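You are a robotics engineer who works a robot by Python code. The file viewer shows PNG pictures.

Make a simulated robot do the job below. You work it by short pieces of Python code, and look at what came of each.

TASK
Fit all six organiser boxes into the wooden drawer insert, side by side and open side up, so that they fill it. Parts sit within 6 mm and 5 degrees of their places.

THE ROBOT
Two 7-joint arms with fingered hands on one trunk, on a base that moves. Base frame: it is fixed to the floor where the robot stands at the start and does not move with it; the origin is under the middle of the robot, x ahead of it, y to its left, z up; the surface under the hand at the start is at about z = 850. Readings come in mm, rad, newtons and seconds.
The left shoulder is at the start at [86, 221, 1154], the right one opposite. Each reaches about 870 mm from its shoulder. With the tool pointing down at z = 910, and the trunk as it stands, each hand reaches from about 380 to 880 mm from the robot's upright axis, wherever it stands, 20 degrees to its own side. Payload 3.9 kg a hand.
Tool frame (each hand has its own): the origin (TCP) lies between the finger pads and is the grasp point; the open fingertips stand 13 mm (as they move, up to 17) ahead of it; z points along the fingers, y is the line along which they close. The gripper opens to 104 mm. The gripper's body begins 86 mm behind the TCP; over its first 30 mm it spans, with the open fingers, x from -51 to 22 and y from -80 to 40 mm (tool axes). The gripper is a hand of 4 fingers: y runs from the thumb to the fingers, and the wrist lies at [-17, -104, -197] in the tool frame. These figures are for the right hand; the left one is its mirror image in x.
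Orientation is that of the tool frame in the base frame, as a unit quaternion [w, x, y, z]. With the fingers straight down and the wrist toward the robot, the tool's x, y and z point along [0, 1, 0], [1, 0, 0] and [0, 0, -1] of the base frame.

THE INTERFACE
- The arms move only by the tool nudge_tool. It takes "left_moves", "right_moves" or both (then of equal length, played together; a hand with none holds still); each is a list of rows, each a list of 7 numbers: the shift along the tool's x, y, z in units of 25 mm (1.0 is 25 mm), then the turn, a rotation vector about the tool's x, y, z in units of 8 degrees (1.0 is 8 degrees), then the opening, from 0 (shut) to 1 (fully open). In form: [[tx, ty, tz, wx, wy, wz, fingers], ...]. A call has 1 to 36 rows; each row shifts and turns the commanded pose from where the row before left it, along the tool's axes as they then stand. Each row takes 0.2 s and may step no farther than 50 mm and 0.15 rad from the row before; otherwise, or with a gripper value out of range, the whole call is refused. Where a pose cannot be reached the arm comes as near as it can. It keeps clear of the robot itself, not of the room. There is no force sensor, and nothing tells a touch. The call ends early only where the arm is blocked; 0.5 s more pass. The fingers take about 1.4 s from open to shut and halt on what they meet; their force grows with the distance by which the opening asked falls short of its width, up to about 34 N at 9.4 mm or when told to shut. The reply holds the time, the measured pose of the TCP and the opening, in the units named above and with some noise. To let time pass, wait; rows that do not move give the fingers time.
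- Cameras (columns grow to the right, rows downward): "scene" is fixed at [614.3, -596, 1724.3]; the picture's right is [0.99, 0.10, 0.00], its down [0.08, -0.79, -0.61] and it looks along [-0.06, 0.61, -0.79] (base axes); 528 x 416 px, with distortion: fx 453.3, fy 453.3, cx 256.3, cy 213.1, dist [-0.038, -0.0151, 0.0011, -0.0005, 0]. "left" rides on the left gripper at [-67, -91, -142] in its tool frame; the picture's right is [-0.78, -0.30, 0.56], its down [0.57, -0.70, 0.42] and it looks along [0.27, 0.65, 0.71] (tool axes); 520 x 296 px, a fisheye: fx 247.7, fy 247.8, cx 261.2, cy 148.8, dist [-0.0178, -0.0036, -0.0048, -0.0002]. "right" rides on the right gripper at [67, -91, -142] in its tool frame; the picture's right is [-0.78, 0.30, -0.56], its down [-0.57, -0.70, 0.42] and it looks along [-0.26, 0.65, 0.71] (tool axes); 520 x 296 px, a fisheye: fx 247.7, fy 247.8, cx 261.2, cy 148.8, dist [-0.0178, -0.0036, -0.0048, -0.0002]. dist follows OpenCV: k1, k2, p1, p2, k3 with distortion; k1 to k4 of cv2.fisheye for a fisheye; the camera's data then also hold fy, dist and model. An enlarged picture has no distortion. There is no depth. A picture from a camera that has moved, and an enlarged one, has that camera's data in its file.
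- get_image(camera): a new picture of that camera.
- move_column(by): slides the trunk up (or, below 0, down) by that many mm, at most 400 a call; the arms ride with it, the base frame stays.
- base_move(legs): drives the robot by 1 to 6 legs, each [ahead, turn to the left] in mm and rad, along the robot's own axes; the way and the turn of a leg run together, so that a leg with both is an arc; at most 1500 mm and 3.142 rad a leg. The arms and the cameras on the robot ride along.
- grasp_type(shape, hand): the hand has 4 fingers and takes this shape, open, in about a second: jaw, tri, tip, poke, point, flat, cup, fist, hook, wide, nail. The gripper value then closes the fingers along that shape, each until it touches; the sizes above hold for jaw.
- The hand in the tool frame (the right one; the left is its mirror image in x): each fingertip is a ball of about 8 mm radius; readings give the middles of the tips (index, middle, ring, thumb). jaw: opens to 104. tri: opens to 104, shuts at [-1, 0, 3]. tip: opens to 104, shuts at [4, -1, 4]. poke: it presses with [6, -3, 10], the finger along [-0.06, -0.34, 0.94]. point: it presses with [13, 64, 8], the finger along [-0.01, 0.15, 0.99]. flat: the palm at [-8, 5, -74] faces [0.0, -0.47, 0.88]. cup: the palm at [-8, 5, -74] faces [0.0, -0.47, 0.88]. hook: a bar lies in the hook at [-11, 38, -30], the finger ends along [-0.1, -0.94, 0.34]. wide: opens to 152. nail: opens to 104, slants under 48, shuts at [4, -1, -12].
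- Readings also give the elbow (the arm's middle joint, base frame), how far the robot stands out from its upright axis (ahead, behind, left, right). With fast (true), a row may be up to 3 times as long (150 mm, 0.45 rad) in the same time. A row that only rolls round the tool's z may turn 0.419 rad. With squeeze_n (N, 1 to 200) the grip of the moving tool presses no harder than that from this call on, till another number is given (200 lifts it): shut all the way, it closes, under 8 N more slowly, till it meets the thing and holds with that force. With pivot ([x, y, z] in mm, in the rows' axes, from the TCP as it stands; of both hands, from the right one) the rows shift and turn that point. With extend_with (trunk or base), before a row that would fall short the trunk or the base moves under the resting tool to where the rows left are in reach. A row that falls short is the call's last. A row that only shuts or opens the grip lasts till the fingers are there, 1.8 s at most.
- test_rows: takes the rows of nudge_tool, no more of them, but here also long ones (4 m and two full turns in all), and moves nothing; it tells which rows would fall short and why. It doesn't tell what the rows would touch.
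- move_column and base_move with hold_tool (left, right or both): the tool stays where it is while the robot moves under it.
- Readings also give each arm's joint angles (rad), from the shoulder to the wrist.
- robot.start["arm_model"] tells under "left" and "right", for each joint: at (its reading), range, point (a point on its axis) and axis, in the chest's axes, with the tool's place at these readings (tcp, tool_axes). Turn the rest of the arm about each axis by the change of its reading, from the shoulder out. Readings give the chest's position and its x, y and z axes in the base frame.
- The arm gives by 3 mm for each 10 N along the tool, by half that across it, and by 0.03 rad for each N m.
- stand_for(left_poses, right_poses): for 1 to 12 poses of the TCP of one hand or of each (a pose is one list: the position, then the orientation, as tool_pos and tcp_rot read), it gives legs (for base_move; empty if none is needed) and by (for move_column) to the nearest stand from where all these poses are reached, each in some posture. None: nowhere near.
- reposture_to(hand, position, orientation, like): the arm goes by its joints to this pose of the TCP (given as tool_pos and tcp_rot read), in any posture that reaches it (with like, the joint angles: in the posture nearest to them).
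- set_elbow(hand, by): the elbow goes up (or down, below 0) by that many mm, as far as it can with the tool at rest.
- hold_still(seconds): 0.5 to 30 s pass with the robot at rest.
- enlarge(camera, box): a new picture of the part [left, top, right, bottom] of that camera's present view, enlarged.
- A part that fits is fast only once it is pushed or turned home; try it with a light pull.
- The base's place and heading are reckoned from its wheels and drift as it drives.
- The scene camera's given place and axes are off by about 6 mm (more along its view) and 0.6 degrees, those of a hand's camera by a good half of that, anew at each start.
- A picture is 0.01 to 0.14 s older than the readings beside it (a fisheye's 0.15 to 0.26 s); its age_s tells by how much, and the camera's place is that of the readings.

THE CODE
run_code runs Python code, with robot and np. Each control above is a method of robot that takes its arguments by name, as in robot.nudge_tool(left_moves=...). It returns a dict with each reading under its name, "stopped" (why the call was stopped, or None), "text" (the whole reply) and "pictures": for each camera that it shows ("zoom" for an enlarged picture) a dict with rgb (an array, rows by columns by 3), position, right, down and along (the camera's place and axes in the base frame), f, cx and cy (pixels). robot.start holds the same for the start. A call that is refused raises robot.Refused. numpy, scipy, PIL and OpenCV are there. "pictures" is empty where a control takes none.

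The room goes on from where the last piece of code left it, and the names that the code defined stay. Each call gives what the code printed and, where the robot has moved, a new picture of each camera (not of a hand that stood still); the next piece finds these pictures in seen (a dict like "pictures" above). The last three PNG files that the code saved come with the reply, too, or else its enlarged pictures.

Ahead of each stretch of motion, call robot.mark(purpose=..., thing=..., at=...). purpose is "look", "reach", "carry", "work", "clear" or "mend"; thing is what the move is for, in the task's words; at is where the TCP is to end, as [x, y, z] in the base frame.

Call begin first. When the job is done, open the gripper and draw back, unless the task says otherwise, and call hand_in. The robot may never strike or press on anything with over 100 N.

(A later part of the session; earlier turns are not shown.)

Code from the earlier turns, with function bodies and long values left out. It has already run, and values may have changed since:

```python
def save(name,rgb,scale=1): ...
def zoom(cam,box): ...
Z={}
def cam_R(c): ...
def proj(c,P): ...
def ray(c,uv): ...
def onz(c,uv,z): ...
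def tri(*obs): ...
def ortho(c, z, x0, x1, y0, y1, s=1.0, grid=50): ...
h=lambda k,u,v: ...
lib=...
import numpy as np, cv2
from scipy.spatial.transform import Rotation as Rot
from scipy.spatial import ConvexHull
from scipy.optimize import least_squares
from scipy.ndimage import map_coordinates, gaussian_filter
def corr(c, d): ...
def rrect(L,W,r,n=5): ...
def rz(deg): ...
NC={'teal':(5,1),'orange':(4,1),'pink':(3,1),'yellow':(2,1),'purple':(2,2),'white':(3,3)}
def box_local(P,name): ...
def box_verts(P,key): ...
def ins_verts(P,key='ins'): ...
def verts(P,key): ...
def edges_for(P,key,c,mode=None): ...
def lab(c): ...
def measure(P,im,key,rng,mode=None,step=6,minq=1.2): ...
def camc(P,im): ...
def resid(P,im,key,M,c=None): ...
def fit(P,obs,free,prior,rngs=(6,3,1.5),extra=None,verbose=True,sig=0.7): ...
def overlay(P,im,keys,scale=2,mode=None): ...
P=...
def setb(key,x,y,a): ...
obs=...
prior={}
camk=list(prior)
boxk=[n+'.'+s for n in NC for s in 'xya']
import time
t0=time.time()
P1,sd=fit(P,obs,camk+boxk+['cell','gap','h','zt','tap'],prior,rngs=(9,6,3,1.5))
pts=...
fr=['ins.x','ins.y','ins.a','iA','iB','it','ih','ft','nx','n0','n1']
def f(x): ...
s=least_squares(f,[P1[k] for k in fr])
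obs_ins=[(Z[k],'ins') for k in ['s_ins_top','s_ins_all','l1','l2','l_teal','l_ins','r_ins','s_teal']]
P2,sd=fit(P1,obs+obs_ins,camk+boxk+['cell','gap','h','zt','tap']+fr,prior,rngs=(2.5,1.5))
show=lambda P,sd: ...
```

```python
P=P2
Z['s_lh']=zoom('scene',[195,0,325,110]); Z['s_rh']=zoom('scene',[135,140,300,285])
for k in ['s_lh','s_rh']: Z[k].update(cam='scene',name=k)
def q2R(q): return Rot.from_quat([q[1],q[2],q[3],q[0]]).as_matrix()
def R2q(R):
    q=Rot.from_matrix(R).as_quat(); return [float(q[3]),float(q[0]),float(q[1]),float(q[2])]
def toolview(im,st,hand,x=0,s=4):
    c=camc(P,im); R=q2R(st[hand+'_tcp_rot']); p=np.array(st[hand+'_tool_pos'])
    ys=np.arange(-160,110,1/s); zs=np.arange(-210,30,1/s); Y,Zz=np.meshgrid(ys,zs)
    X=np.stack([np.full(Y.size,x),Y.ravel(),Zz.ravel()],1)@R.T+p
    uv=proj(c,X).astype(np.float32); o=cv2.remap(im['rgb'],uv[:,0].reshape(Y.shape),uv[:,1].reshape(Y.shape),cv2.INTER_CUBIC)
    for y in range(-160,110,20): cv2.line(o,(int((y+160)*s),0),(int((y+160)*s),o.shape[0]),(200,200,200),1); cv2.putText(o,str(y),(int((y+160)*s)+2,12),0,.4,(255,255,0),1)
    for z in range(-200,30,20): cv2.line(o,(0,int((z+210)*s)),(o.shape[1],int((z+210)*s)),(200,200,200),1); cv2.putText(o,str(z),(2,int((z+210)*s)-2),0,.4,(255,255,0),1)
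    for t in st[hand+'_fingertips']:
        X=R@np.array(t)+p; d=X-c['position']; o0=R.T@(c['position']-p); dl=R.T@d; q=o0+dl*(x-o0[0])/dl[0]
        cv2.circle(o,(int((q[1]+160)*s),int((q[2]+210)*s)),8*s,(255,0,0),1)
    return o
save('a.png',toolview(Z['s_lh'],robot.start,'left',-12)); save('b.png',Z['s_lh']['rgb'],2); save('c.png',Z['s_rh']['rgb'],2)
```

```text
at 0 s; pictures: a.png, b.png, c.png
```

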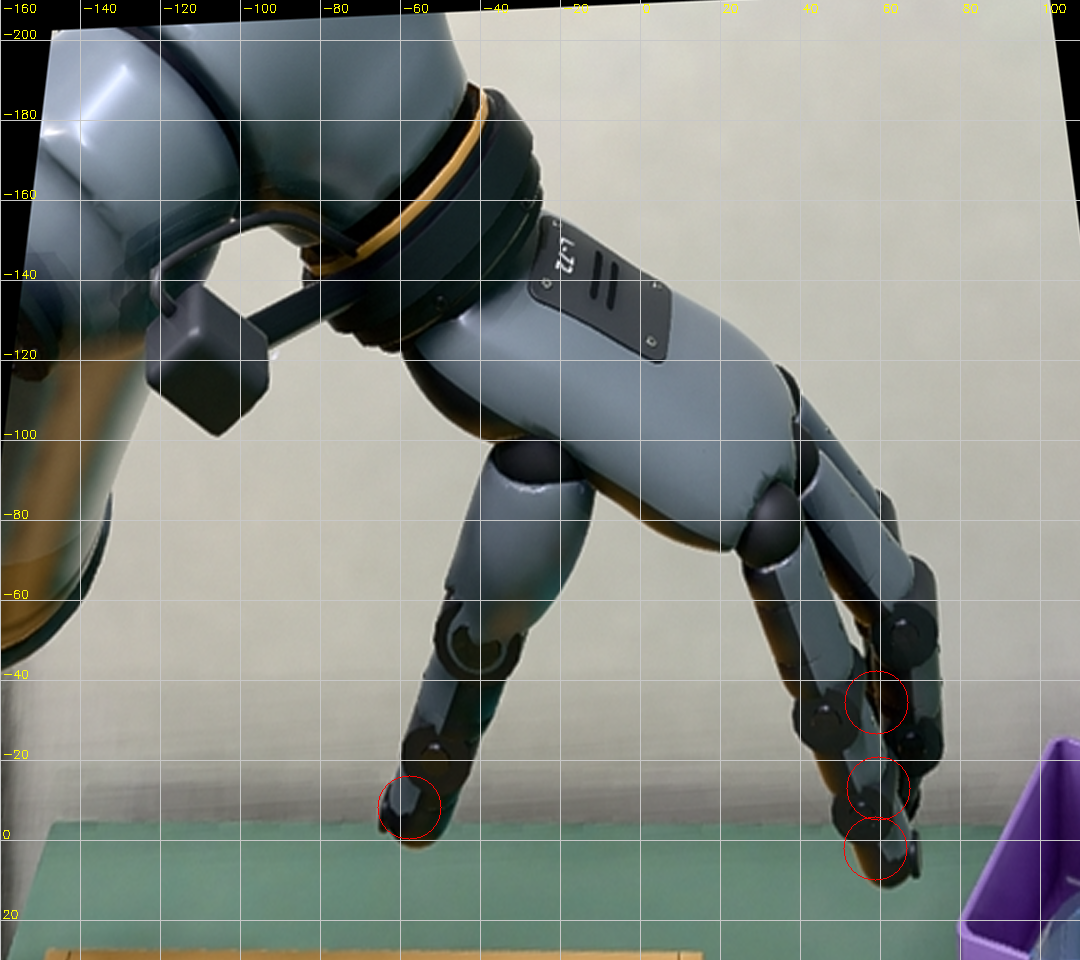

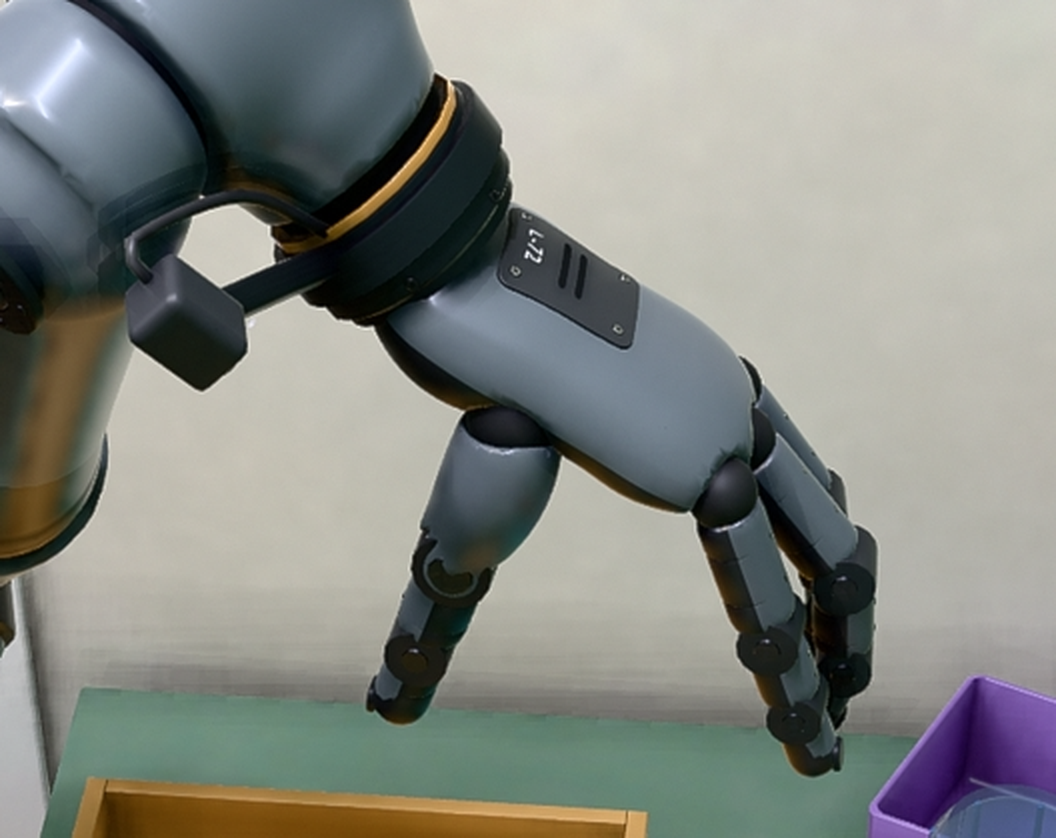

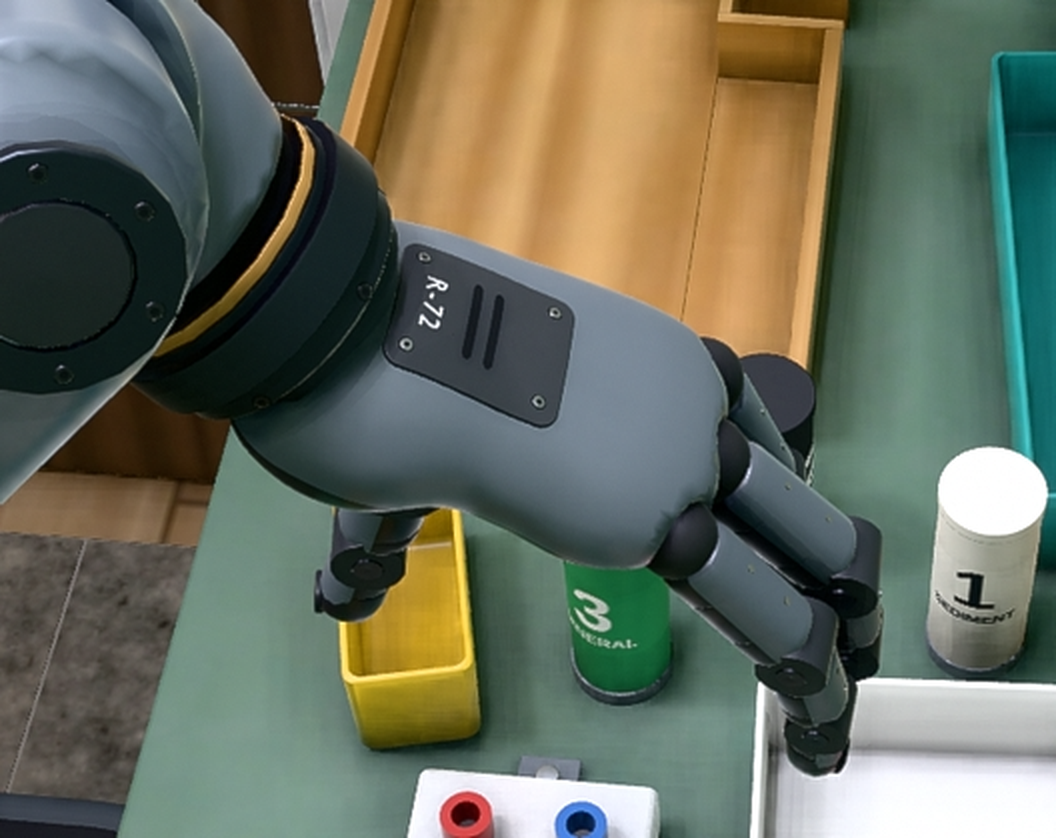

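```python
Z['s_base']=zoom('scene',[0,180,220,416]); Z['s_base'].update(cam='scene',name='s_base')
Z['s_door']=zoom('scene',[60,60,230,280]); Z['s_door'].update(cam='scene',name='s_door')
save('a.png',Z['s_base']['rgb'],2); save('b.png',Z['s_door']['rgb'],2); save('c.png',Z['r1']['rgb'],2)
def Rtool(yaw,lx=0,ly=0):
    # yaw: heading of the tool's y (thumb to fingers) in the base frame; lx, ly: lean about tool x, y (deg)
    R0=np.array([[0,1,0],[1,0,0],[0,0,-1.]]).T
    return rz(yaw)@R0@Rot.from_rotvec(np.radians([lx,ly,0])).as_matrix()
pose=lambda p,R:[float(v) for v in p]+R2q(R)
for nm,kw in {
 'teal L':dict(left_poses=[pose([681,144,895],Rtool(5.3)),pose([393,259,900],Rtool(0))]),
 'teal R':dict(right_poses=[pose([681,144,895],Rtool(5.3)),pose([393,259,900],Rtool(0))]),
 'orange R':dict(right_poses=[pose([806,-26,895],Rtool(-3.2)),pose([468,109,900],Rtool(90))]),
 'orange L':dict(left_poses=[pose([806,-26,895],Rtool(-3.2)),pose([468,109,900],Rtool(-90))]),
 'pink R':dict(right_poses=[pose([766,-278,895],Rtool(93.4)),pose([443,409,900],Rtool(90))]),
 'pink L':dict(left_poses=[pose([766,-278,895],Rtool(-86.6)),pose([443,409,900],Rtool(-90))]),
 'white R':dict(right_poses=[pose([575,-147,885],Rtool(2.7)),pose([420,209,890],Rtool(0))]),
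 'white R2':dict(right_poses=[pose([575,-147,885],Rtool(2.7)),pose([493,136,890],Rtool(90))]),
 'purple L':dict(left_poses=[pose([726,463,895],Rtool(-24)),pose([468,334,900],Rtool(0))]),
 'yellow L':dict(left_poses=[pose([429,-38,895],Rtool(13)),pose([543,384,900],Rtool(0))]),
 'yellow L2':dict(left_poses=[pose([429,-38,895],Rtool(-77)),pose([543,384,900],Rtool(-90))]),
 'yellow R2':dict(right_poses=[pose([429,-38,895],Rtool(103)),pose([543,384,900],Rtool(90))]),
 }.items():
    r=robot.stand_for(**kw); print(nm,r['text'])
```

```text
teal L legs: []
by: 0.0
teal R legs: [[0.0, 0.785], [106.1, 0.0], [0.0, -0.785]]
by: -100.0
orange R legs: [[150.0, 0.0]]
by: 0.0
orange L legs: [[0.0, -0.464], [167.7, 0.0], [0.0, 0.464]]
by: 0.0
pink R legs: [[0.0, 0.321], [237.2, 0.0], [0.0, -0.059]]
by: 0.0
pink L legs: [[0.0, -0.244], [309.2, 0.0], [0.0, 0.244]]
by: 0.0
white R legs: []
by: 0.0
white R2 legs: []
by: 0.0
purple L legs: [[0.0, 1.107], [167.7, 0.0], [0.0, -1.107]]
by: 0.0
yellow L legs: []
by: 0.0
yellow L2 legs: [[75.0, 0.0]]
by: 0.0
yellow R2 legs: [[0.0, 0.785], [212.1, 0.0], [0.0, -0.785]]
by: 0.0
at 0 s; pictures: scene, a.png, b.png, c.png
```

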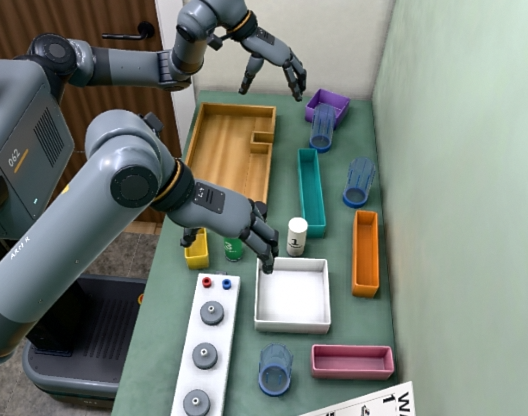

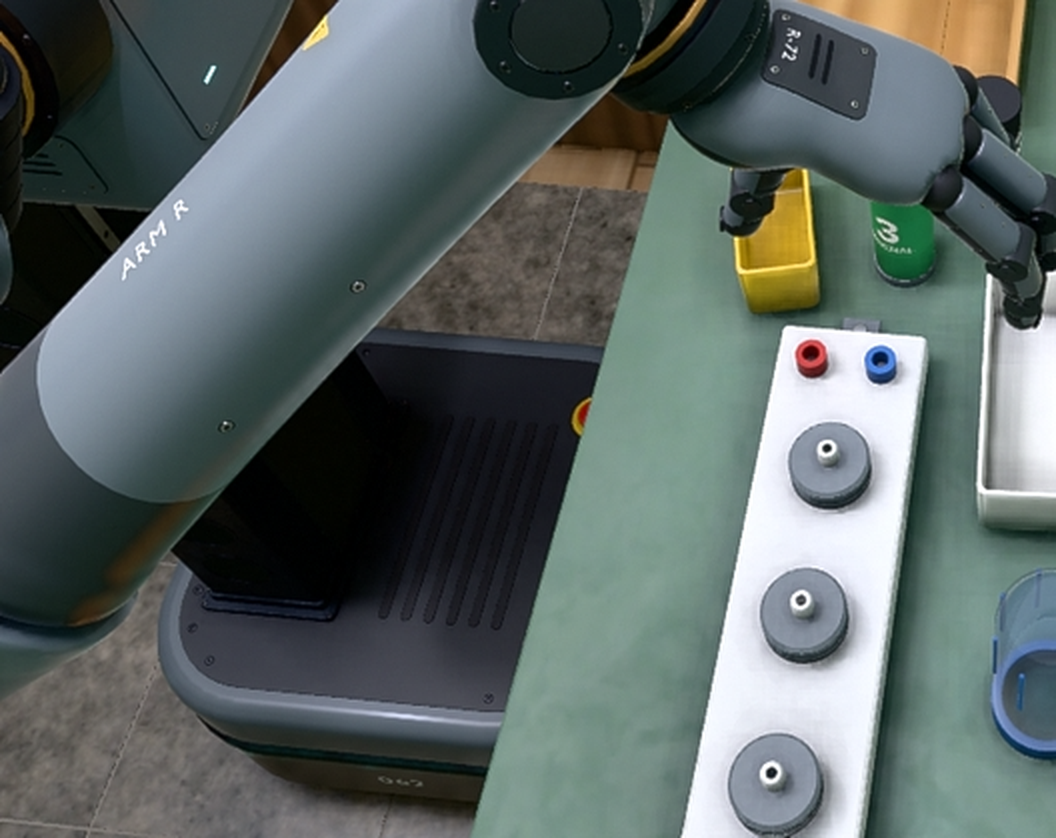

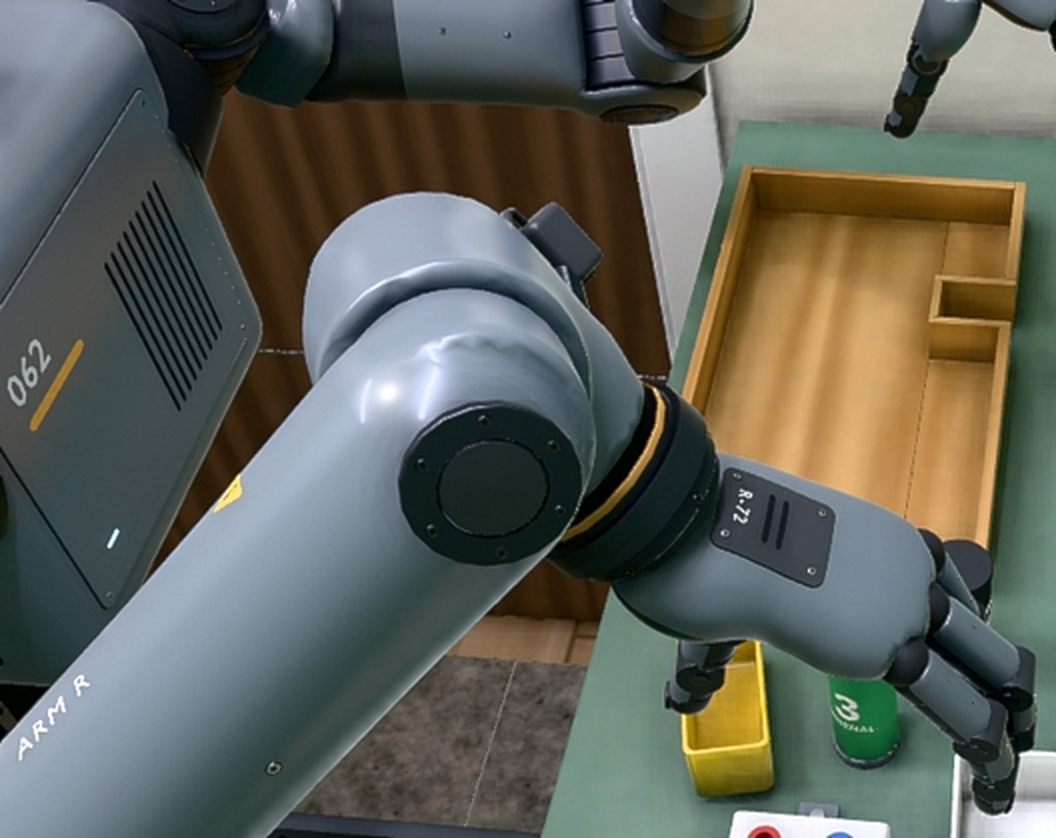

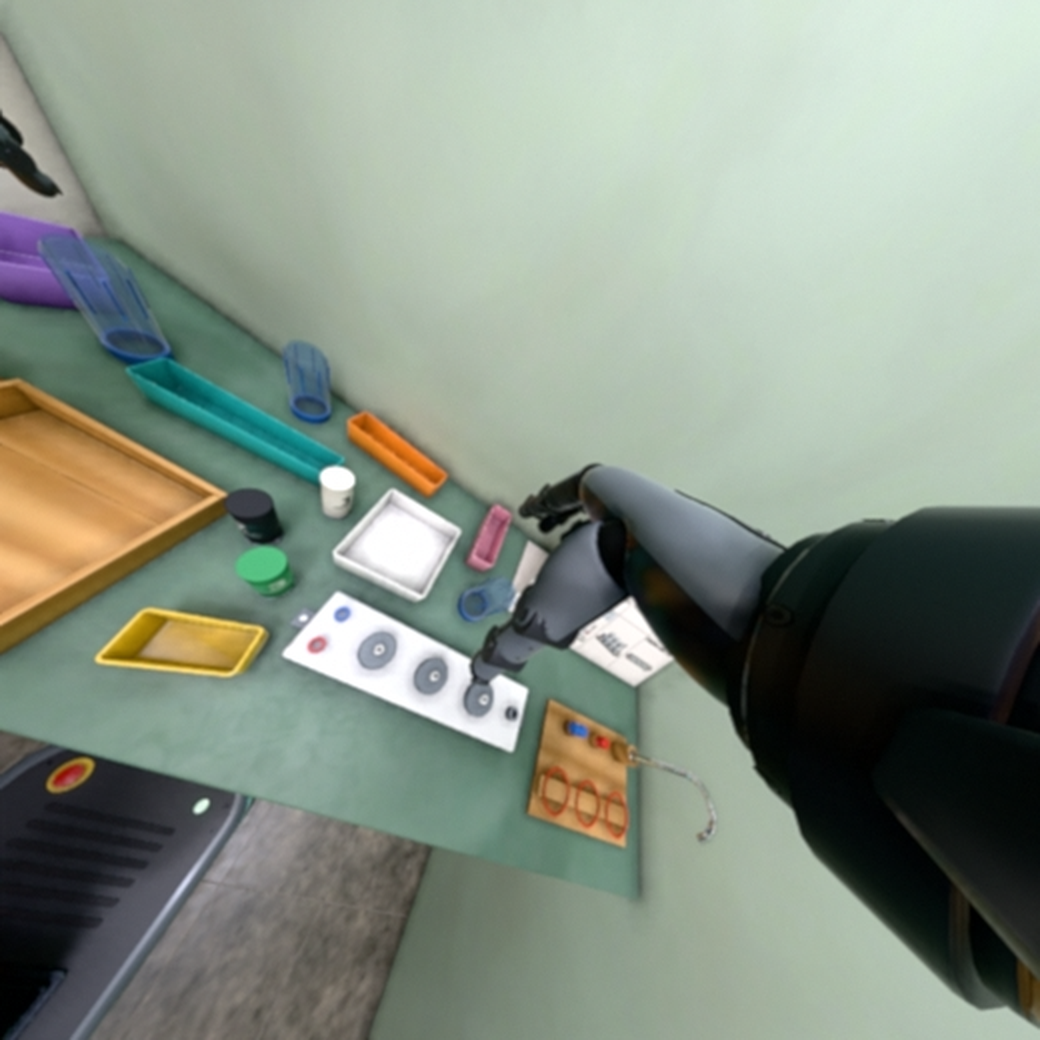

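```python
AM=robot.start['arm_model']
def fk(hand,q,chest=None,full=False):
    m=AM[hand]; R=np.eye(3); t=np.zeros(3); pts=[]
    for i in range(7):
        p=np.array(m['point'][i]); a=np.array(m['axis'][i]); a=a/np.linalg.norm(a)
        pts.append(R@p+t)
        Ri=Rot.from_rotvec(a*(q[i]-m['at'][i])).as_matrix()
        t=R@(p-Ri@p)+t; R=R@Ri
    cp,cR=chest if chest is not None else (np.array([0.4,-0.1,1148.2]),np.eye(3))
    p=cR@(R@np.array(m['tcp'])+t)+cp; Rt=cR@R@np.array(m['tool_axes']).T
    if full: return p,Rt,np.array(pts)@cR.T+cp
    return p,Rt
def ik(hand,p,R,q0,chest=None,marg=0.05):
    rg=np.array(AM[hand]['range']); lo=rg[:,0]+marg; hi=rg[:,1]-marg
    def f(q):
        a,b=fk(hand,q,chest); return np.r_[a-p,Rot.from_matrix(b@R.T).as_rotvec()*300,(q-q0)*0.3]
    s=least_squares(f,np.clip(q0,lo+1e-3,hi-1e-3),bounds=(lo,hi),max_nfev=80)
    return s.x,np.linalg.norm(s.fun[:3]),np.degrees(np.linalg.norm(s.fun[3:6])/300)
st=robot.start
qL=np.array(st['left_joint angles']); qR=np.array(st['right_joint angles'])
np.set_printoptions(precision=2,suppress=True,linewidth=170)
for hand,q in (('left',qL),('right',qR)):
    p,R,pts=fk(hand,q,full=True); print(hand,p,np.linalg.norm(np.diff(pts,axis=0),axis=1),np.linalg.norm(pts[3]-pts[1]),np.linalg.norm(pts[5]-pts[3]))
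tests=[('teal pick','left',[681,144,895],Rtool(5.3)),('teal put','left',[393,259,900],Rtool(0)),
('orange pick','right',[806,-26,895],Rtool(-3.2)),('orange pick','left',[806,-26,895],Rtool(-3.2)),('orange put','right',[468,109,900],Rtool(90)),('orange put','left',[468,109,900],Rtool(-90)),
('pink pick','right',[766,-278,895],Rtool(93.4)),('pink pick','right',[766,-278,895],Rtool(-86.6)),('pink put','right',[443,409,900],Rtool(90)),('pink put','left',[443,409,900],Rtool(-90)),('pink put','left',[443,409,900],Rtool(90)),
('purple pick','left',[726,463,895],Rtool(-24)),('purple pick','left',[726,463,895],Rtool(66)),('purple put','left',[468,334,900],Rtool(0)),
('yellow pick','left',[429,-38,895],Rtool(13)),('yellow pick','left',[429,-38,895],Rtool(-77)),('yellow put','left',[543,384,900],Rtool(0)),('yellow put','left',[543,384,900],Rtool(-90)),
('white pick','right',[575,-147,885],Rtool(2.7)),('white put','right',[420,209,890],Rtool(0)),('white pick','left',[575,-147,885],Rtool(2.7)),('white pick','left',[645,-70,885],Rtool(-87)),('white put','left',[493,283,890],Rtool(-90))]
for nm,hand,p,R in tests:
    out=[]
    for dx in (0,60,120):
        q,e,ea=ik(hand,np.array(p,float),R,qL if hand=='left' else qR,(np.array([.4+dx,0,1148.2]),np.eye(3)))
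        out.append('%5.1f/%4.1f'%(e,ea))
        if dx==0: q0=q
    print('%-12s %-5s'%(nm,hand),out,q0)
cs=lambda k:camc(P,Z[k])
hh=lambda k,u,v:(cs(k),((u-.5)/2,(v-.5)/2))
print('wall foot',onz(cs('s_pur'),np.array([[972,218],[1025,800],[0,160]])/2,848),onz(cs('r_pink'),np.array([[270,5],[1035,555]])/2,848))
print('table front',onz(cs('r_yel'),np.array([[0,355],[1035,628]])/2,848))
print('tumbler1 base',onz(cs('s_pur'),np.array([[435,645],[325,645],[547,650]])/2,862))
print('tumbler2 base',onz(cs('s_teal'),np.array([[848,442]])/2,862), 'top',tri(hh('s_teal',908,200),hh('l_teal',135,135)))
print('white cart top',tri(hh('s_teal',392,678),hh('r_white',207,77)))
print('black top',tri(hh('s_rh',768,392),hh('l1',519,116)),'green top',tri(hh('l1',761,120),hh('r1',265,564)))
```

```text
left [ 571.61  202.35 1122.83] [ 69.46  86.74 204.64 113.05 239.81  55.06] 290.7220132957953 351.2190439223076
right [ 540.69 -235.97 1185.43] [ 69.5   86.78 204.58 113.07 239.86  54.92] 290.71412060300116 342.40689598680603
teal pick    left  ['  0.0/ 0.0', '  0.0/ 0.0', '  0.0/ 0.0'] [ 0.73  0.52 -0.6   1.61  0.38 -1.44  0.83]
teal put     left  [' 23.7/ 2.9', ' 63.3/ 8.3', '101.0/13.8'] [ 0.   -0.35  0.03  2.46 -0.29 -1.82 -0.31]
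orange pick  right ['  4.6/ 0.5', '  0.0/ 0.0', '  0.0/ 0.0'] [ 1.46  0.11 -0.27  0.13 -2.81  0.9  -2.78]
orange pick  left  ['  8.2/ 0.9', '  0.0/ 0.0', '  0.0/ 0.0'] [ 1.57  0.04 -1.77  0.36  1.56 -0.79  0.76]
orange put   right [' 42.3/14.5', ' 30.1/ 9.9', ' 16.7/ 5.2'] [ 1.97  0.65 -2.01  1.84 -1.57  0.21 -2.95]
orange put   left  ['  0.0/ 0.0', '  0.0/ 0.0', ' 16.0/ 1.9'] [ 0.38  0.55 -0.25  2.13  1.28 -1.73 -0.64]
pink pick    right [' 56.2/ 8.1', ' 19.0/ 2.9', ' 16.3/ 3.5'] [ 1.52  0.47 -2.52  0.1  -2.81 -1.48 -1.82]
pink pick    right [' 15.5/ 2.2', '  0.0/ 0.0', '  0.0/ 0.0'] [ 1.46  0.34 -0.67  0.13 -2.81  1.5  -1.57]
pink put     right [' 54.2/16.0', ' 38.9/11.6', ' 24.3/ 7.3'] [ 1.79 -0.1  -1.59  1.02 -1.57  0.55 -2.95]
pink put     left  ['  0.0/ 0.0', '  0.0/ 0.0', '  0.0/ 0.0'] [ 0.13  0.89  0.31  1.8   1.63 -1.96 -1.22]
pink put     left  ['  0.0/ 0.0', '  0.3/ 0.0', ' 40.3/ 3.4'] [ 0.27  1.44 -0.48  2.28  0.89 -1.96  2.35]
purple pick  left  ['  0.0/ 0.0', '  0.0/ 0.0', '  0.0/ 0.0'] [ 0.95  0.77 -0.16  0.73  1.08 -1.23 -0.65]
purple pick  left  ['  0.0/ 0.0', '  0.0/ 0.0', '  0.0/ 0.0'] [ 0.94  0.7  -0.55  0.9   0.34 -1.47  1.33]
purple put   left  ['  0.0/ 0.0', '  2.0/ 0.2', ' 41.8/ 4.2'] [-0.11  0.62  0.1   2.38  0.53 -1.55  0.35]
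yellow pick  left  ['  0.0/ 0.0', '  0.0/ 0.0', ' 14.4/ 1.3'] [ 1.01  0.53 -1.31  2.24  0.49 -1.96  1.9 ]
yellow pick  left  ['  0.0/ 0.0', '  0.0/ 0.0', '  0.0/ 0.0'] [ 0.53  0.51 -0.71  2.22  0.94 -1.46 -0.08]
yellow put   left  ['  0.0/ 0.0', '  0.0/ 0.0', '  0.0/ 0.0'] [ 0.1   0.7   0.11  2.06  0.64 -1.47  0.26]
yellow put   left  ['  0.0/ 0.0', '  0.0/ 0.0', '  0.0/ 0.0'] [ 0.51  0.79  0.11  1.45  1.45 -1.96 -1.28]
white pick   right ['  0.0/ 0.0', '  0.0/ 0.0', '  0.0/ 0.0'] [ 0.89  1.12 -0.86  1.85 -2.25  1.19 -2.25]
white put    right ['  0.0/ 0.0', '  0.0/ 0.0', '  0.0/ 0.0'] [ 1.44  0.11 -1.25  1.53 -2.4   1.66 -1.52]
white pick   left  ['  0.0/ 0.0', '  0.0/ 0.0', '  0.0/ 0.0'] [ 1.09  0.14 -1.14  1.47  0.41 -1.59  1.42]
white pick   left  ['  0.0/ 0.0', '  0.0/ 0.0', '  0.0/ 0.0'] [ 1.07  0.16 -0.54  1.07  1.17 -1.4  -0.78]
white put    left  ['  0.0/ 0.0', '  0.0/ 0.0', '  0.0/ 0.0'] [ 0.31  0.67  0.1   1.89  1.43 -1.9  -1.02]
wall foot [[865.43 547.74 848.  ]
 [863.39 306.91 848.  ]
 [579.62 549.38 848.  ]] [[ 858.85 -176.88  848.  ]
 [ 858.27 -399.43  848.  ]]
table front [[ 332.25   23.77  848.  ]
 [ 330.46 -460.27  848.  ]]
tumbler1 base [[707.65 336.88 862.  ]
 [678.56 334.28 862.  ]
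 [737.25 337.61 862.  ]]
tumbler2 base [[795.34 150.52 862.  ]] top (array([792.94, 148.61, 971.28]), [np.float64(1.046072101425649), np.float64(1.046072101425641)])
white cart top (array([652.28, -15.39, 944.57]), [np.float64(0.24238970677619362), np.float64(0.2423897067761205)])
black top (array([563.97,  21.57, 947.32]), [np.float64(1.507523820688781), np.float64(1.5075238206888208)]) green top (array([513.06, -42.17, 945.57]), [np.float64(0.8686232132223294), np.float64(0.8686232132224441)])
at 0 s; pictures: none, as the robot has not moved
```

```python
print('door foot',onz(cs('s_door'),np.array([[500,657],[590,663]])/2,0),onz(cs('s_base'),np.array([[520,182],[640,191]])/2,0))
print('wall corner',onz(cs('s_pur'),np.array([[972,218]])/2,848), ray(cs('s_pur'),np.array([[1022,5]])/2))
def rows_between(p0,R0,poses):
    rows=[]; p=np.array(p0,float); R=R0
    for p1,R1,g in poses:
        t=R.T@(np.array(p1,float)-p)/25; w=np.degrees(Rot.from_matrix(R.T@R1).as_rotvec())/8
        rows.append([float(v) for v in (*t,*w,g)]); p=np.array(p1,float); R=R1
    return rows
def cur(st,hand): return np.array(st[hand+'_tool_pos'],float),q2R(st[hand+'_tcp_rot'])
def tst(hand,wps,st):
    p,R=cur(st,hand); rows=rows_between(p,R,[(a,b,1.0) for a,b in wps])
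    r=robot.test_rows(**{hand+'_moves':rows}); return r
r=tst('left',[([681,144,1000],Rtool(5.3)),([681,144,895],Rtool(5.3)),([681,144,1000],Rtool(5.3)),([393,259,1000],Rtool(0)),([393,259,900],Rtool(0))],st); print(r.keys(),r['text'])
print('purple',tst('left',[([726,463,1000],Rtool(-24)),([726,463,895],Rtool(-24))],st)['text'])
print('orange L',tst('left',[([790,-26,1000],Rtool(-3)),([806,-26,895],Rtool(-3))],st)['text'])
print('orange R',tst('right',[([790,-26,1000],Rtool(-3)),([806,-26,895],Rtool(-3))],st)['text'])
print('pink R',tst('right',[([740,-278,1000],Rtool(-86)),([766,-278,895],Rtool(-86))],st)['text'])
print('pink R',tst('right',[([740,-278,1000],Rtool(93)),([766,-278,895],Rtool(93))],st)['text'])
print('pink put R',tst('right',[([443,409,1000],Rtool(90)),([443,409,900],Rtool(90))],st)['text'])
print('pink put L',tst('left',[([443,409,1000],Rtool(90)),([443,409,900],Rtool(90))],st)['text'])
```

```text
door foot [[-53.36 575.41   0.  ]
 [ 59.86 576.46  -0.  ]] [[-117.64  573.57    0.  ]
 [  46.48  573.48    0.  ]]
wall corner [[865.43 547.74 848.  ]] [[ 0.18  0.81 -0.57]]
dict_keys(['stopped', 'text', 'left hand would fall short', 'left fingertips at the last pose, as now bent (base frame)', 'pictures']) left hand would fall short: row 4, 5 (row 4: joint 4, 6 at its end (1 is at the shoulder); short by 73.0 mm and 0.017 rad; another posture of the arm reaches the last pose; with extend_with the robot looks for a place from which the rows are in reach)
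left fingertips at the last pose, as now bent (base frame): [[452.0, 247.0, 897.0], [453.0, 270.0, 896.0], [453.0, 295.0, 900.0], [333.0, 259.0, 899.0]]
purple every row is in reach
left fingertips at the last pose, as now bent (base frame): [[775.0, 429.0, 892.0], [785.0, 449.0, 891.0], [795.0, 471.0, 895.0], [671.0, 488.0, 894.0]]
orange L left hand would fall short: row 2 (row 2: the arm is stretched; short by 45.0 mm and 0.0 rad; no clear posture reaches the last pose from here; it does with the base 100.0 mm ahead and 0.0 to the left; it does with the tool turned by [-0.035, -0.524, 0.0] rad about the base axes; with extend_with the robot looks for a place from which the rows are in reach)
left fingertips at the last pose, as now bent (base frame): [[864.0, -41.0, 893.0], [867.0, -18.0, 892.0], [868.0, 6.0, 896.0], [746.0, -22.0, 895.0]]
orange R right hand would fall short: row 2 (row 2: the arm is stretched; short by 22.0 mm and 0.0 rad; another posture of the arm reaches the last pose; with extend_with the robot looks for a place from which the rows are in reach)
right fingertips at the last pose, as now bent (base frame): [[864.0, -16.0, 894.0], [864.0, -39.0, 893.0], [862.0, -63.0, 897.0], [745.0, -22.0, 896.0]]
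pink R right hand would fall short: row 2 (row 2: joint 5 at its end (1 is at the shoulder); short by 66.0 mm and 0.0 rad; no clear posture reaches the last pose from here; it does with the base 100.0 mm ahead and 0.0 to the left; it does with the tool turned by [0.401, -0.349, 0.0] rad about the base axes; with extend_with the robot looks for a place from which the rows are in reach)
right fingertips at the last pose, as now bent (base frame): [[781.0, -335.0, 894.0], [758.0, -338.0, 893.0], [734.0, -338.0, 897.0], [761.0, -217.0, 896.0]]
pink R right hand would fall short: row 1, 2 (row 1: joint 7 at its end (1 is at the shoulder); short by 215.0 mm and 1.292 rad; no clear posture reaches the last pose from here; it does with the base 200.0 mm ahead and 0.0 to the left; with extend_with the robot looks for a place from which the rows are in reach)
right fingertips at the last pose, as now bent (base frame): [[750.0, -219.0, 894.0], [773.0, -217.0, 893.0], [797.0, -216.0, 897.0], [768.0, -337.0, 896.0]]
pink put R right hand would fall short: row 1, 2 (row 1: the arm would meet the other arm; short by 231.0 mm and 0.541 rad; no clear posture reaches the last pose from here; it does with the tool turned by [0.524, 0.0, 0.0] rad about the base axes; with extend_with the robot looks for a place from which the rows are in reach)
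right fingertips at the last pose, as now bent (base frame): [[430.0, 469.0, 899.0], [453.0, 470.0, 898.0], [477.0, 469.0, 902.0], [442.0, 350.0, 901.0]]
pink put L every row is in reach
left fingertips at the last pose, as now bent (base frame): [[455.0, 468.0, 897.0], [432.0, 469.0, 896.0], [408.0, 469.0, 900.0], [443.0, 349.0, 899.0]]
at 0 s; pictures: scene
```

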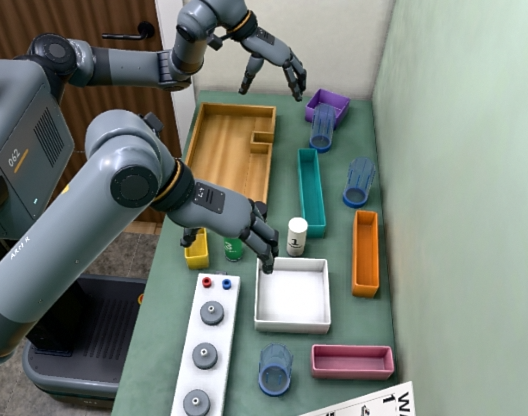

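```python
print('estop',tri(hh('s_base',590,415),hh('r_yel',155,453)))
print('base corner near', onz(cs('r_yel'),np.array([[555,510],[135,392],[165,1035]])/2,250))
print('base scene', onz(cs('s_base'),np.array([[160,650],[500,735],[600,345]])/2,230))
try:
    Z['l_knob']=zoom('left',[400,262,490,296]); Z['l_knob'].update(cam='left',name='l_knob'); save('a.png',Z['l_knob']['rgb'],2)
except Exception as e: print(e)
Z['s_chest']=zoom('scene',[0,20,160,300]); Z['s_chest'].update(cam='scene',name='s_chest'); save('b.png',Z['s_chest']['rgb'],2)
print(onz(cs('l1'),[[355,352]],820),onz(cs('l1'),[[355,352]],750),onz(cs('l1'),[[355,352]],650))
```

```text
estop (array([145.77, 119.18, 255.06]), [np.float64(3.742131026461935), np.float64(3.7421310264620073)])
base corner near [[ 171.74 -199.39  250.  ]
 [ 177.87  170.76  250.  ]
 [-103.36 -185.88  250.  ]]
base scene [[-213.45 -148.84  230.  ]
 [ 131.04 -196.58  230.  ]
 [ 124.93  213.64  230.  ]]
[[323.15 130.75 820.  ]] [[298.76 130.1  750.  ]] [[263.92 129.16 650.  ]]
at 0 s; pictures: a.png, b.png
```

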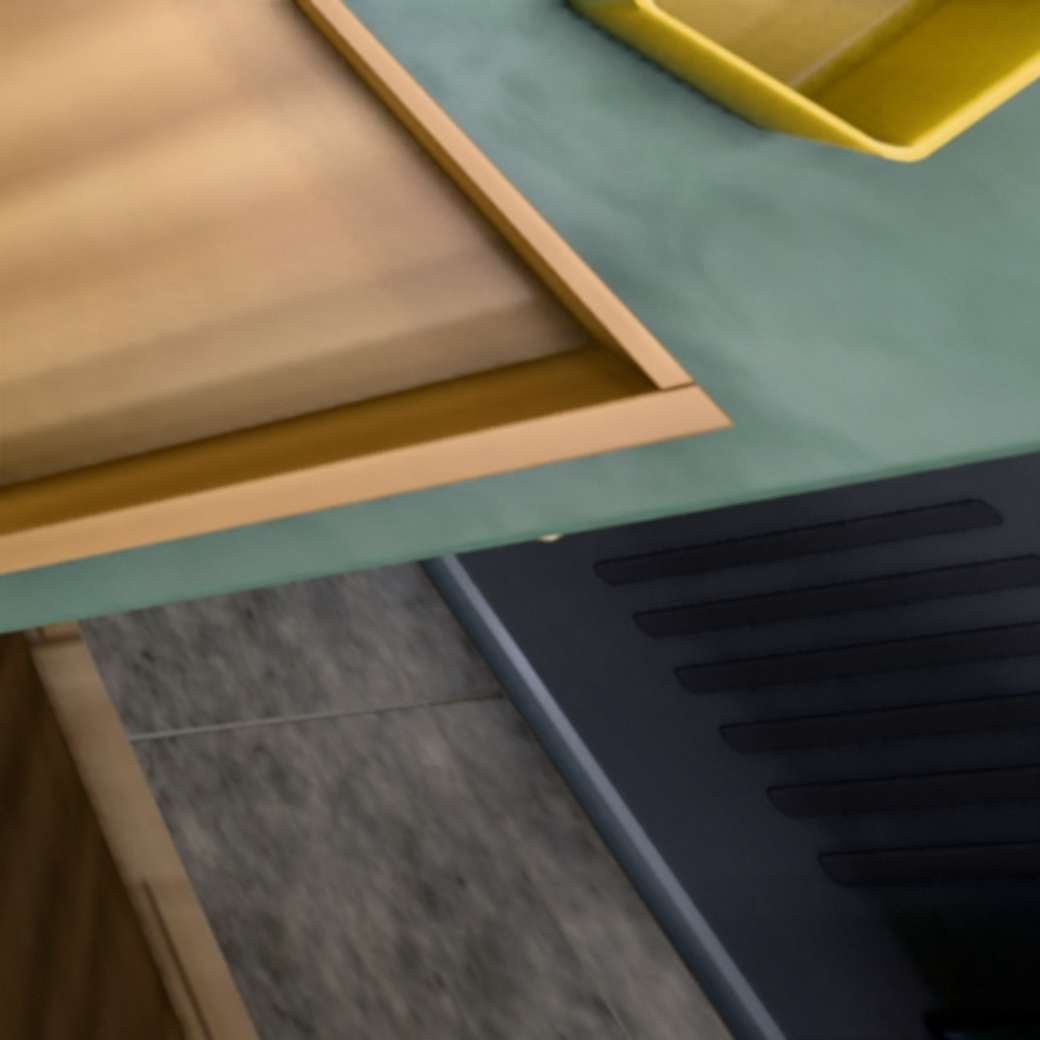

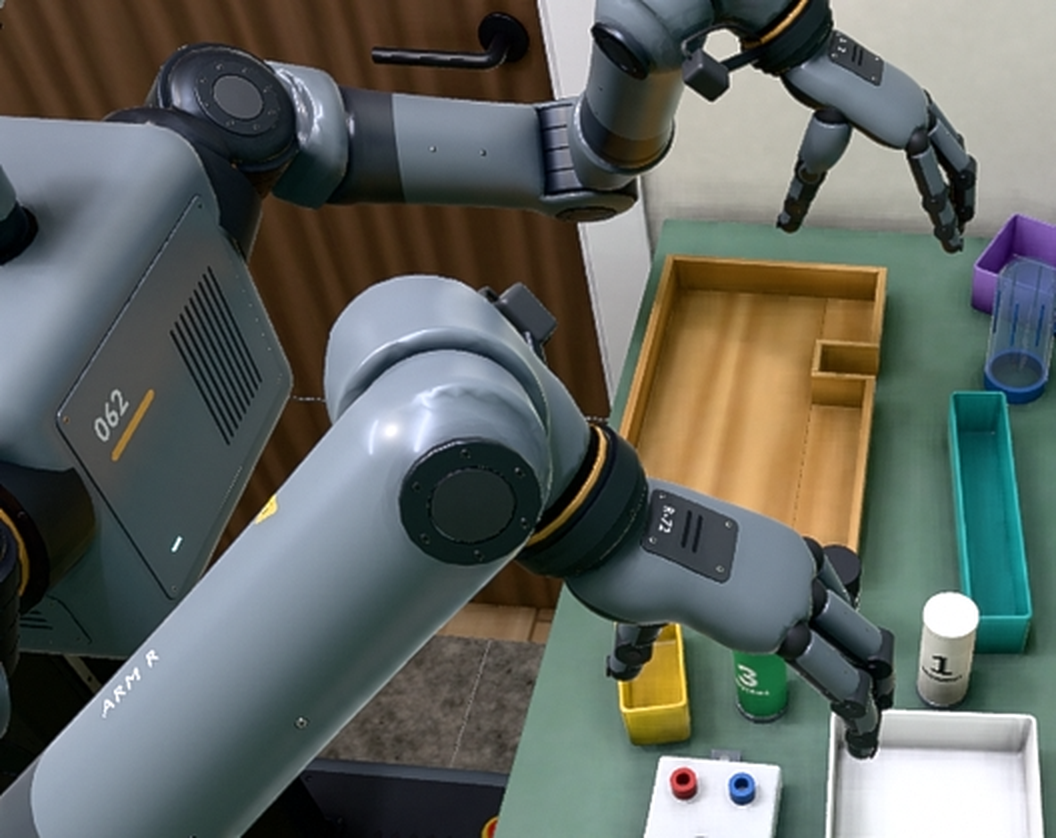

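```python
def onplane(c,uv,ax,val):
    d=ray(c,uv); t=(val-c['position'][ax])/d[:,ax]; return c['position']+d*t[:,None]
for xf in (110,130,150): print('chest',xf,onplane(cs('s_chest'),np.array([[293,385],[178,600],[58,420],[197,197]])/2,0,xf))
print('handle',onplane(cs('s_chest'),np.array([[375,55],[500,58]])/2,1,520))
def emu(p,R,stand):
    x,y,th,dz=stand; M=rz(-th); return M@(np.array(p,float)-[x,y,dz]),M@R
def ok(hand,p,R,stand):
    r=robot.stand_for(**{hand+'_poses':[pose(*emu(p,R,stand))]})
    return r
t0=time.time(); r=ok('right',[766,-278,895],Rtool(93.4),(80,20,20,0)); print(r['legs'],r['by'],time.time()-t0)
```

```text
chest 110 [[ 110.    150.23  969.52]
 [ 110.    -78.34  980.92]
 [ 110.    -80.76 1161.67]
 [ 110.    135.67 1161.97]]
chest 130 [[ 130.    120.81  999.33]
 [ 130.    -98.72 1010.28]
 [ 130.   -101.05 1183.88]
 [ 130.    106.83 1184.18]]
chest 150 [[ 150.     91.39 1029.14]
 [ 150.   -119.11 1039.64]
 [ 150.   -121.34 1206.1 ]
 [ 150.     77.98 1206.38]]
handle [[  84.81  520.   1040.91]
 [ 205.54  520.   1044.19]]
[[0.0, -0.785], [106.1, 0.0], [0.0, 0.785]] 0.0 0.3766751289367676
at 0 s; pictures: scene
```

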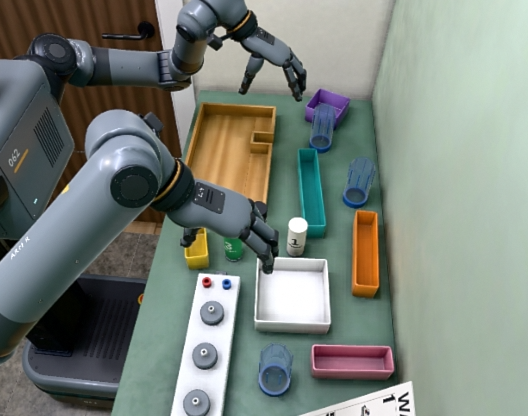

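```python
cands={'Kp93':('right',[766,-278,895],Rtool(93.4)),'Kp-87':('right',[766,-278,895],Rtool(-86.6)),'Kput':('right',[443,409,900],Rtool(90)),
'OpR':('right',[806,-26,895],Rtool(-3.2)),'OputR':('right',[468,109,900],Rtool(90)),'OpL':('left',[806,-26,895],Rtool(-3.2)),'OputL':('left',[468,109,900],Rtool(-90)),
'KpL':('left',[766,-278,895],Rtool(-86.6)),'KputL-':('left',[443,409,900],Rtool(-90)),'KputL+':('left',[443,409,900],Rtool(90))}
for stand in [(100,0,0,0),(100,0,15,0),(100,0,30,0),(150,0,15,0),(150,0,30,0),(200,0,0,0),(200,0,15,0),(100,0,-30,0),(150,0,-30,0),(150,0,-45,0)]:
    s=''
    for k,(hand,p,R) in cands.items():
        r=ok(hand,p,R,stand)
        if r.get('legs') is None: s+=' %s:none'%k
        elif len(r['legs'])==0: s+=' %s:OK(%d)'%(k,r['by'])
        else: s+=' %s:%d'%(k,sum(abs(l[0]) for l in r['legs']))
    print(stand,s)
```

```text
(100, 0, 0, 0)  Kp93:150 Kp-87:75 Kput:150 OpR:75 OputR:OK(0) OpL:75 OputL:OK(0) KpL:212 KputL-:OK(0) KputL+:OK(0)
(100, 0, 15, 0)  Kp93:106 Kp-87:OK(0) Kput:75 OpR:OK(0) OputR:OK(0) OpL:167 OputL:OK(0) KpL:270 KputL-:OK(0) KputL+:OK(0)
(100, 0, 30, 0)  Kp93:75 Kp-87:OK(0) Kput:OK(0) OpR:OK(0) OputR:OK(0) OpL:212 OputL:OK(0) KpL:335 KputL-:OK(0) KputL+:OK(0)
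(150, 0, 15, 0)  Kp93:75 Kp-87:OK(0) Kput:75 OpR:OK(0) OputR:OK(0) OpL:106 OputL:OK(0) KpL:212 KputL-:OK(0) KputL+:OK(0)
(150, 0, 30, 0)  Kp93:OK(0) Kp-87:OK(0) Kput:OK(0) OpR:OK(0) OputR:OK(0) OpL:167 OputL:OK(0) KpL:270 KputL-:OK(0) KputL+:OK(0)
(200, 0, 0, 0)  Kp93:75 Kp-87:OK(0) Kput:75 OpR:OK(0) OputR:OK(0) OpL:OK(0) OputL:OK(0) KpL:167 KputL-:OK(0) KputL+:OK(100)
(200, 0, 15, 0)  Kp93:OK(0) Kp-87:OK(0) Kput:75 OpR:OK(0) OputR:OK(0) OpL:75 OputL:OK(0) KpL:212 KputL-:OK(0) KputL+:OK(0)
(100, 0, -30, 0)  Kp93:237 Kp-87:167 Kput:150 OpR:167 OputR:OK(100) OpL:OK(0) OputL:OK(0) KpL:75 KputL-:OK(0) KputL+:OK(0)
(150, 0, -30, 0)  Kp93:212 Kp-87:167 Kput:150 OpR:106 OputR:OK(0) OpL:OK(0) OputL:OK(100) KpL:75 KputL-:OK(0) KputL+:OK(100)
(150, 0, -45, 0)  Kp93:270 Kp-87:212 Kput:318 OpR:167 OputR:OK(100) OpL:OK(0) OputL:OK(100) KpL:OK(0) KputL-:OK(0) KputL+:OK(0)
at 0 s; pictures: scene
```

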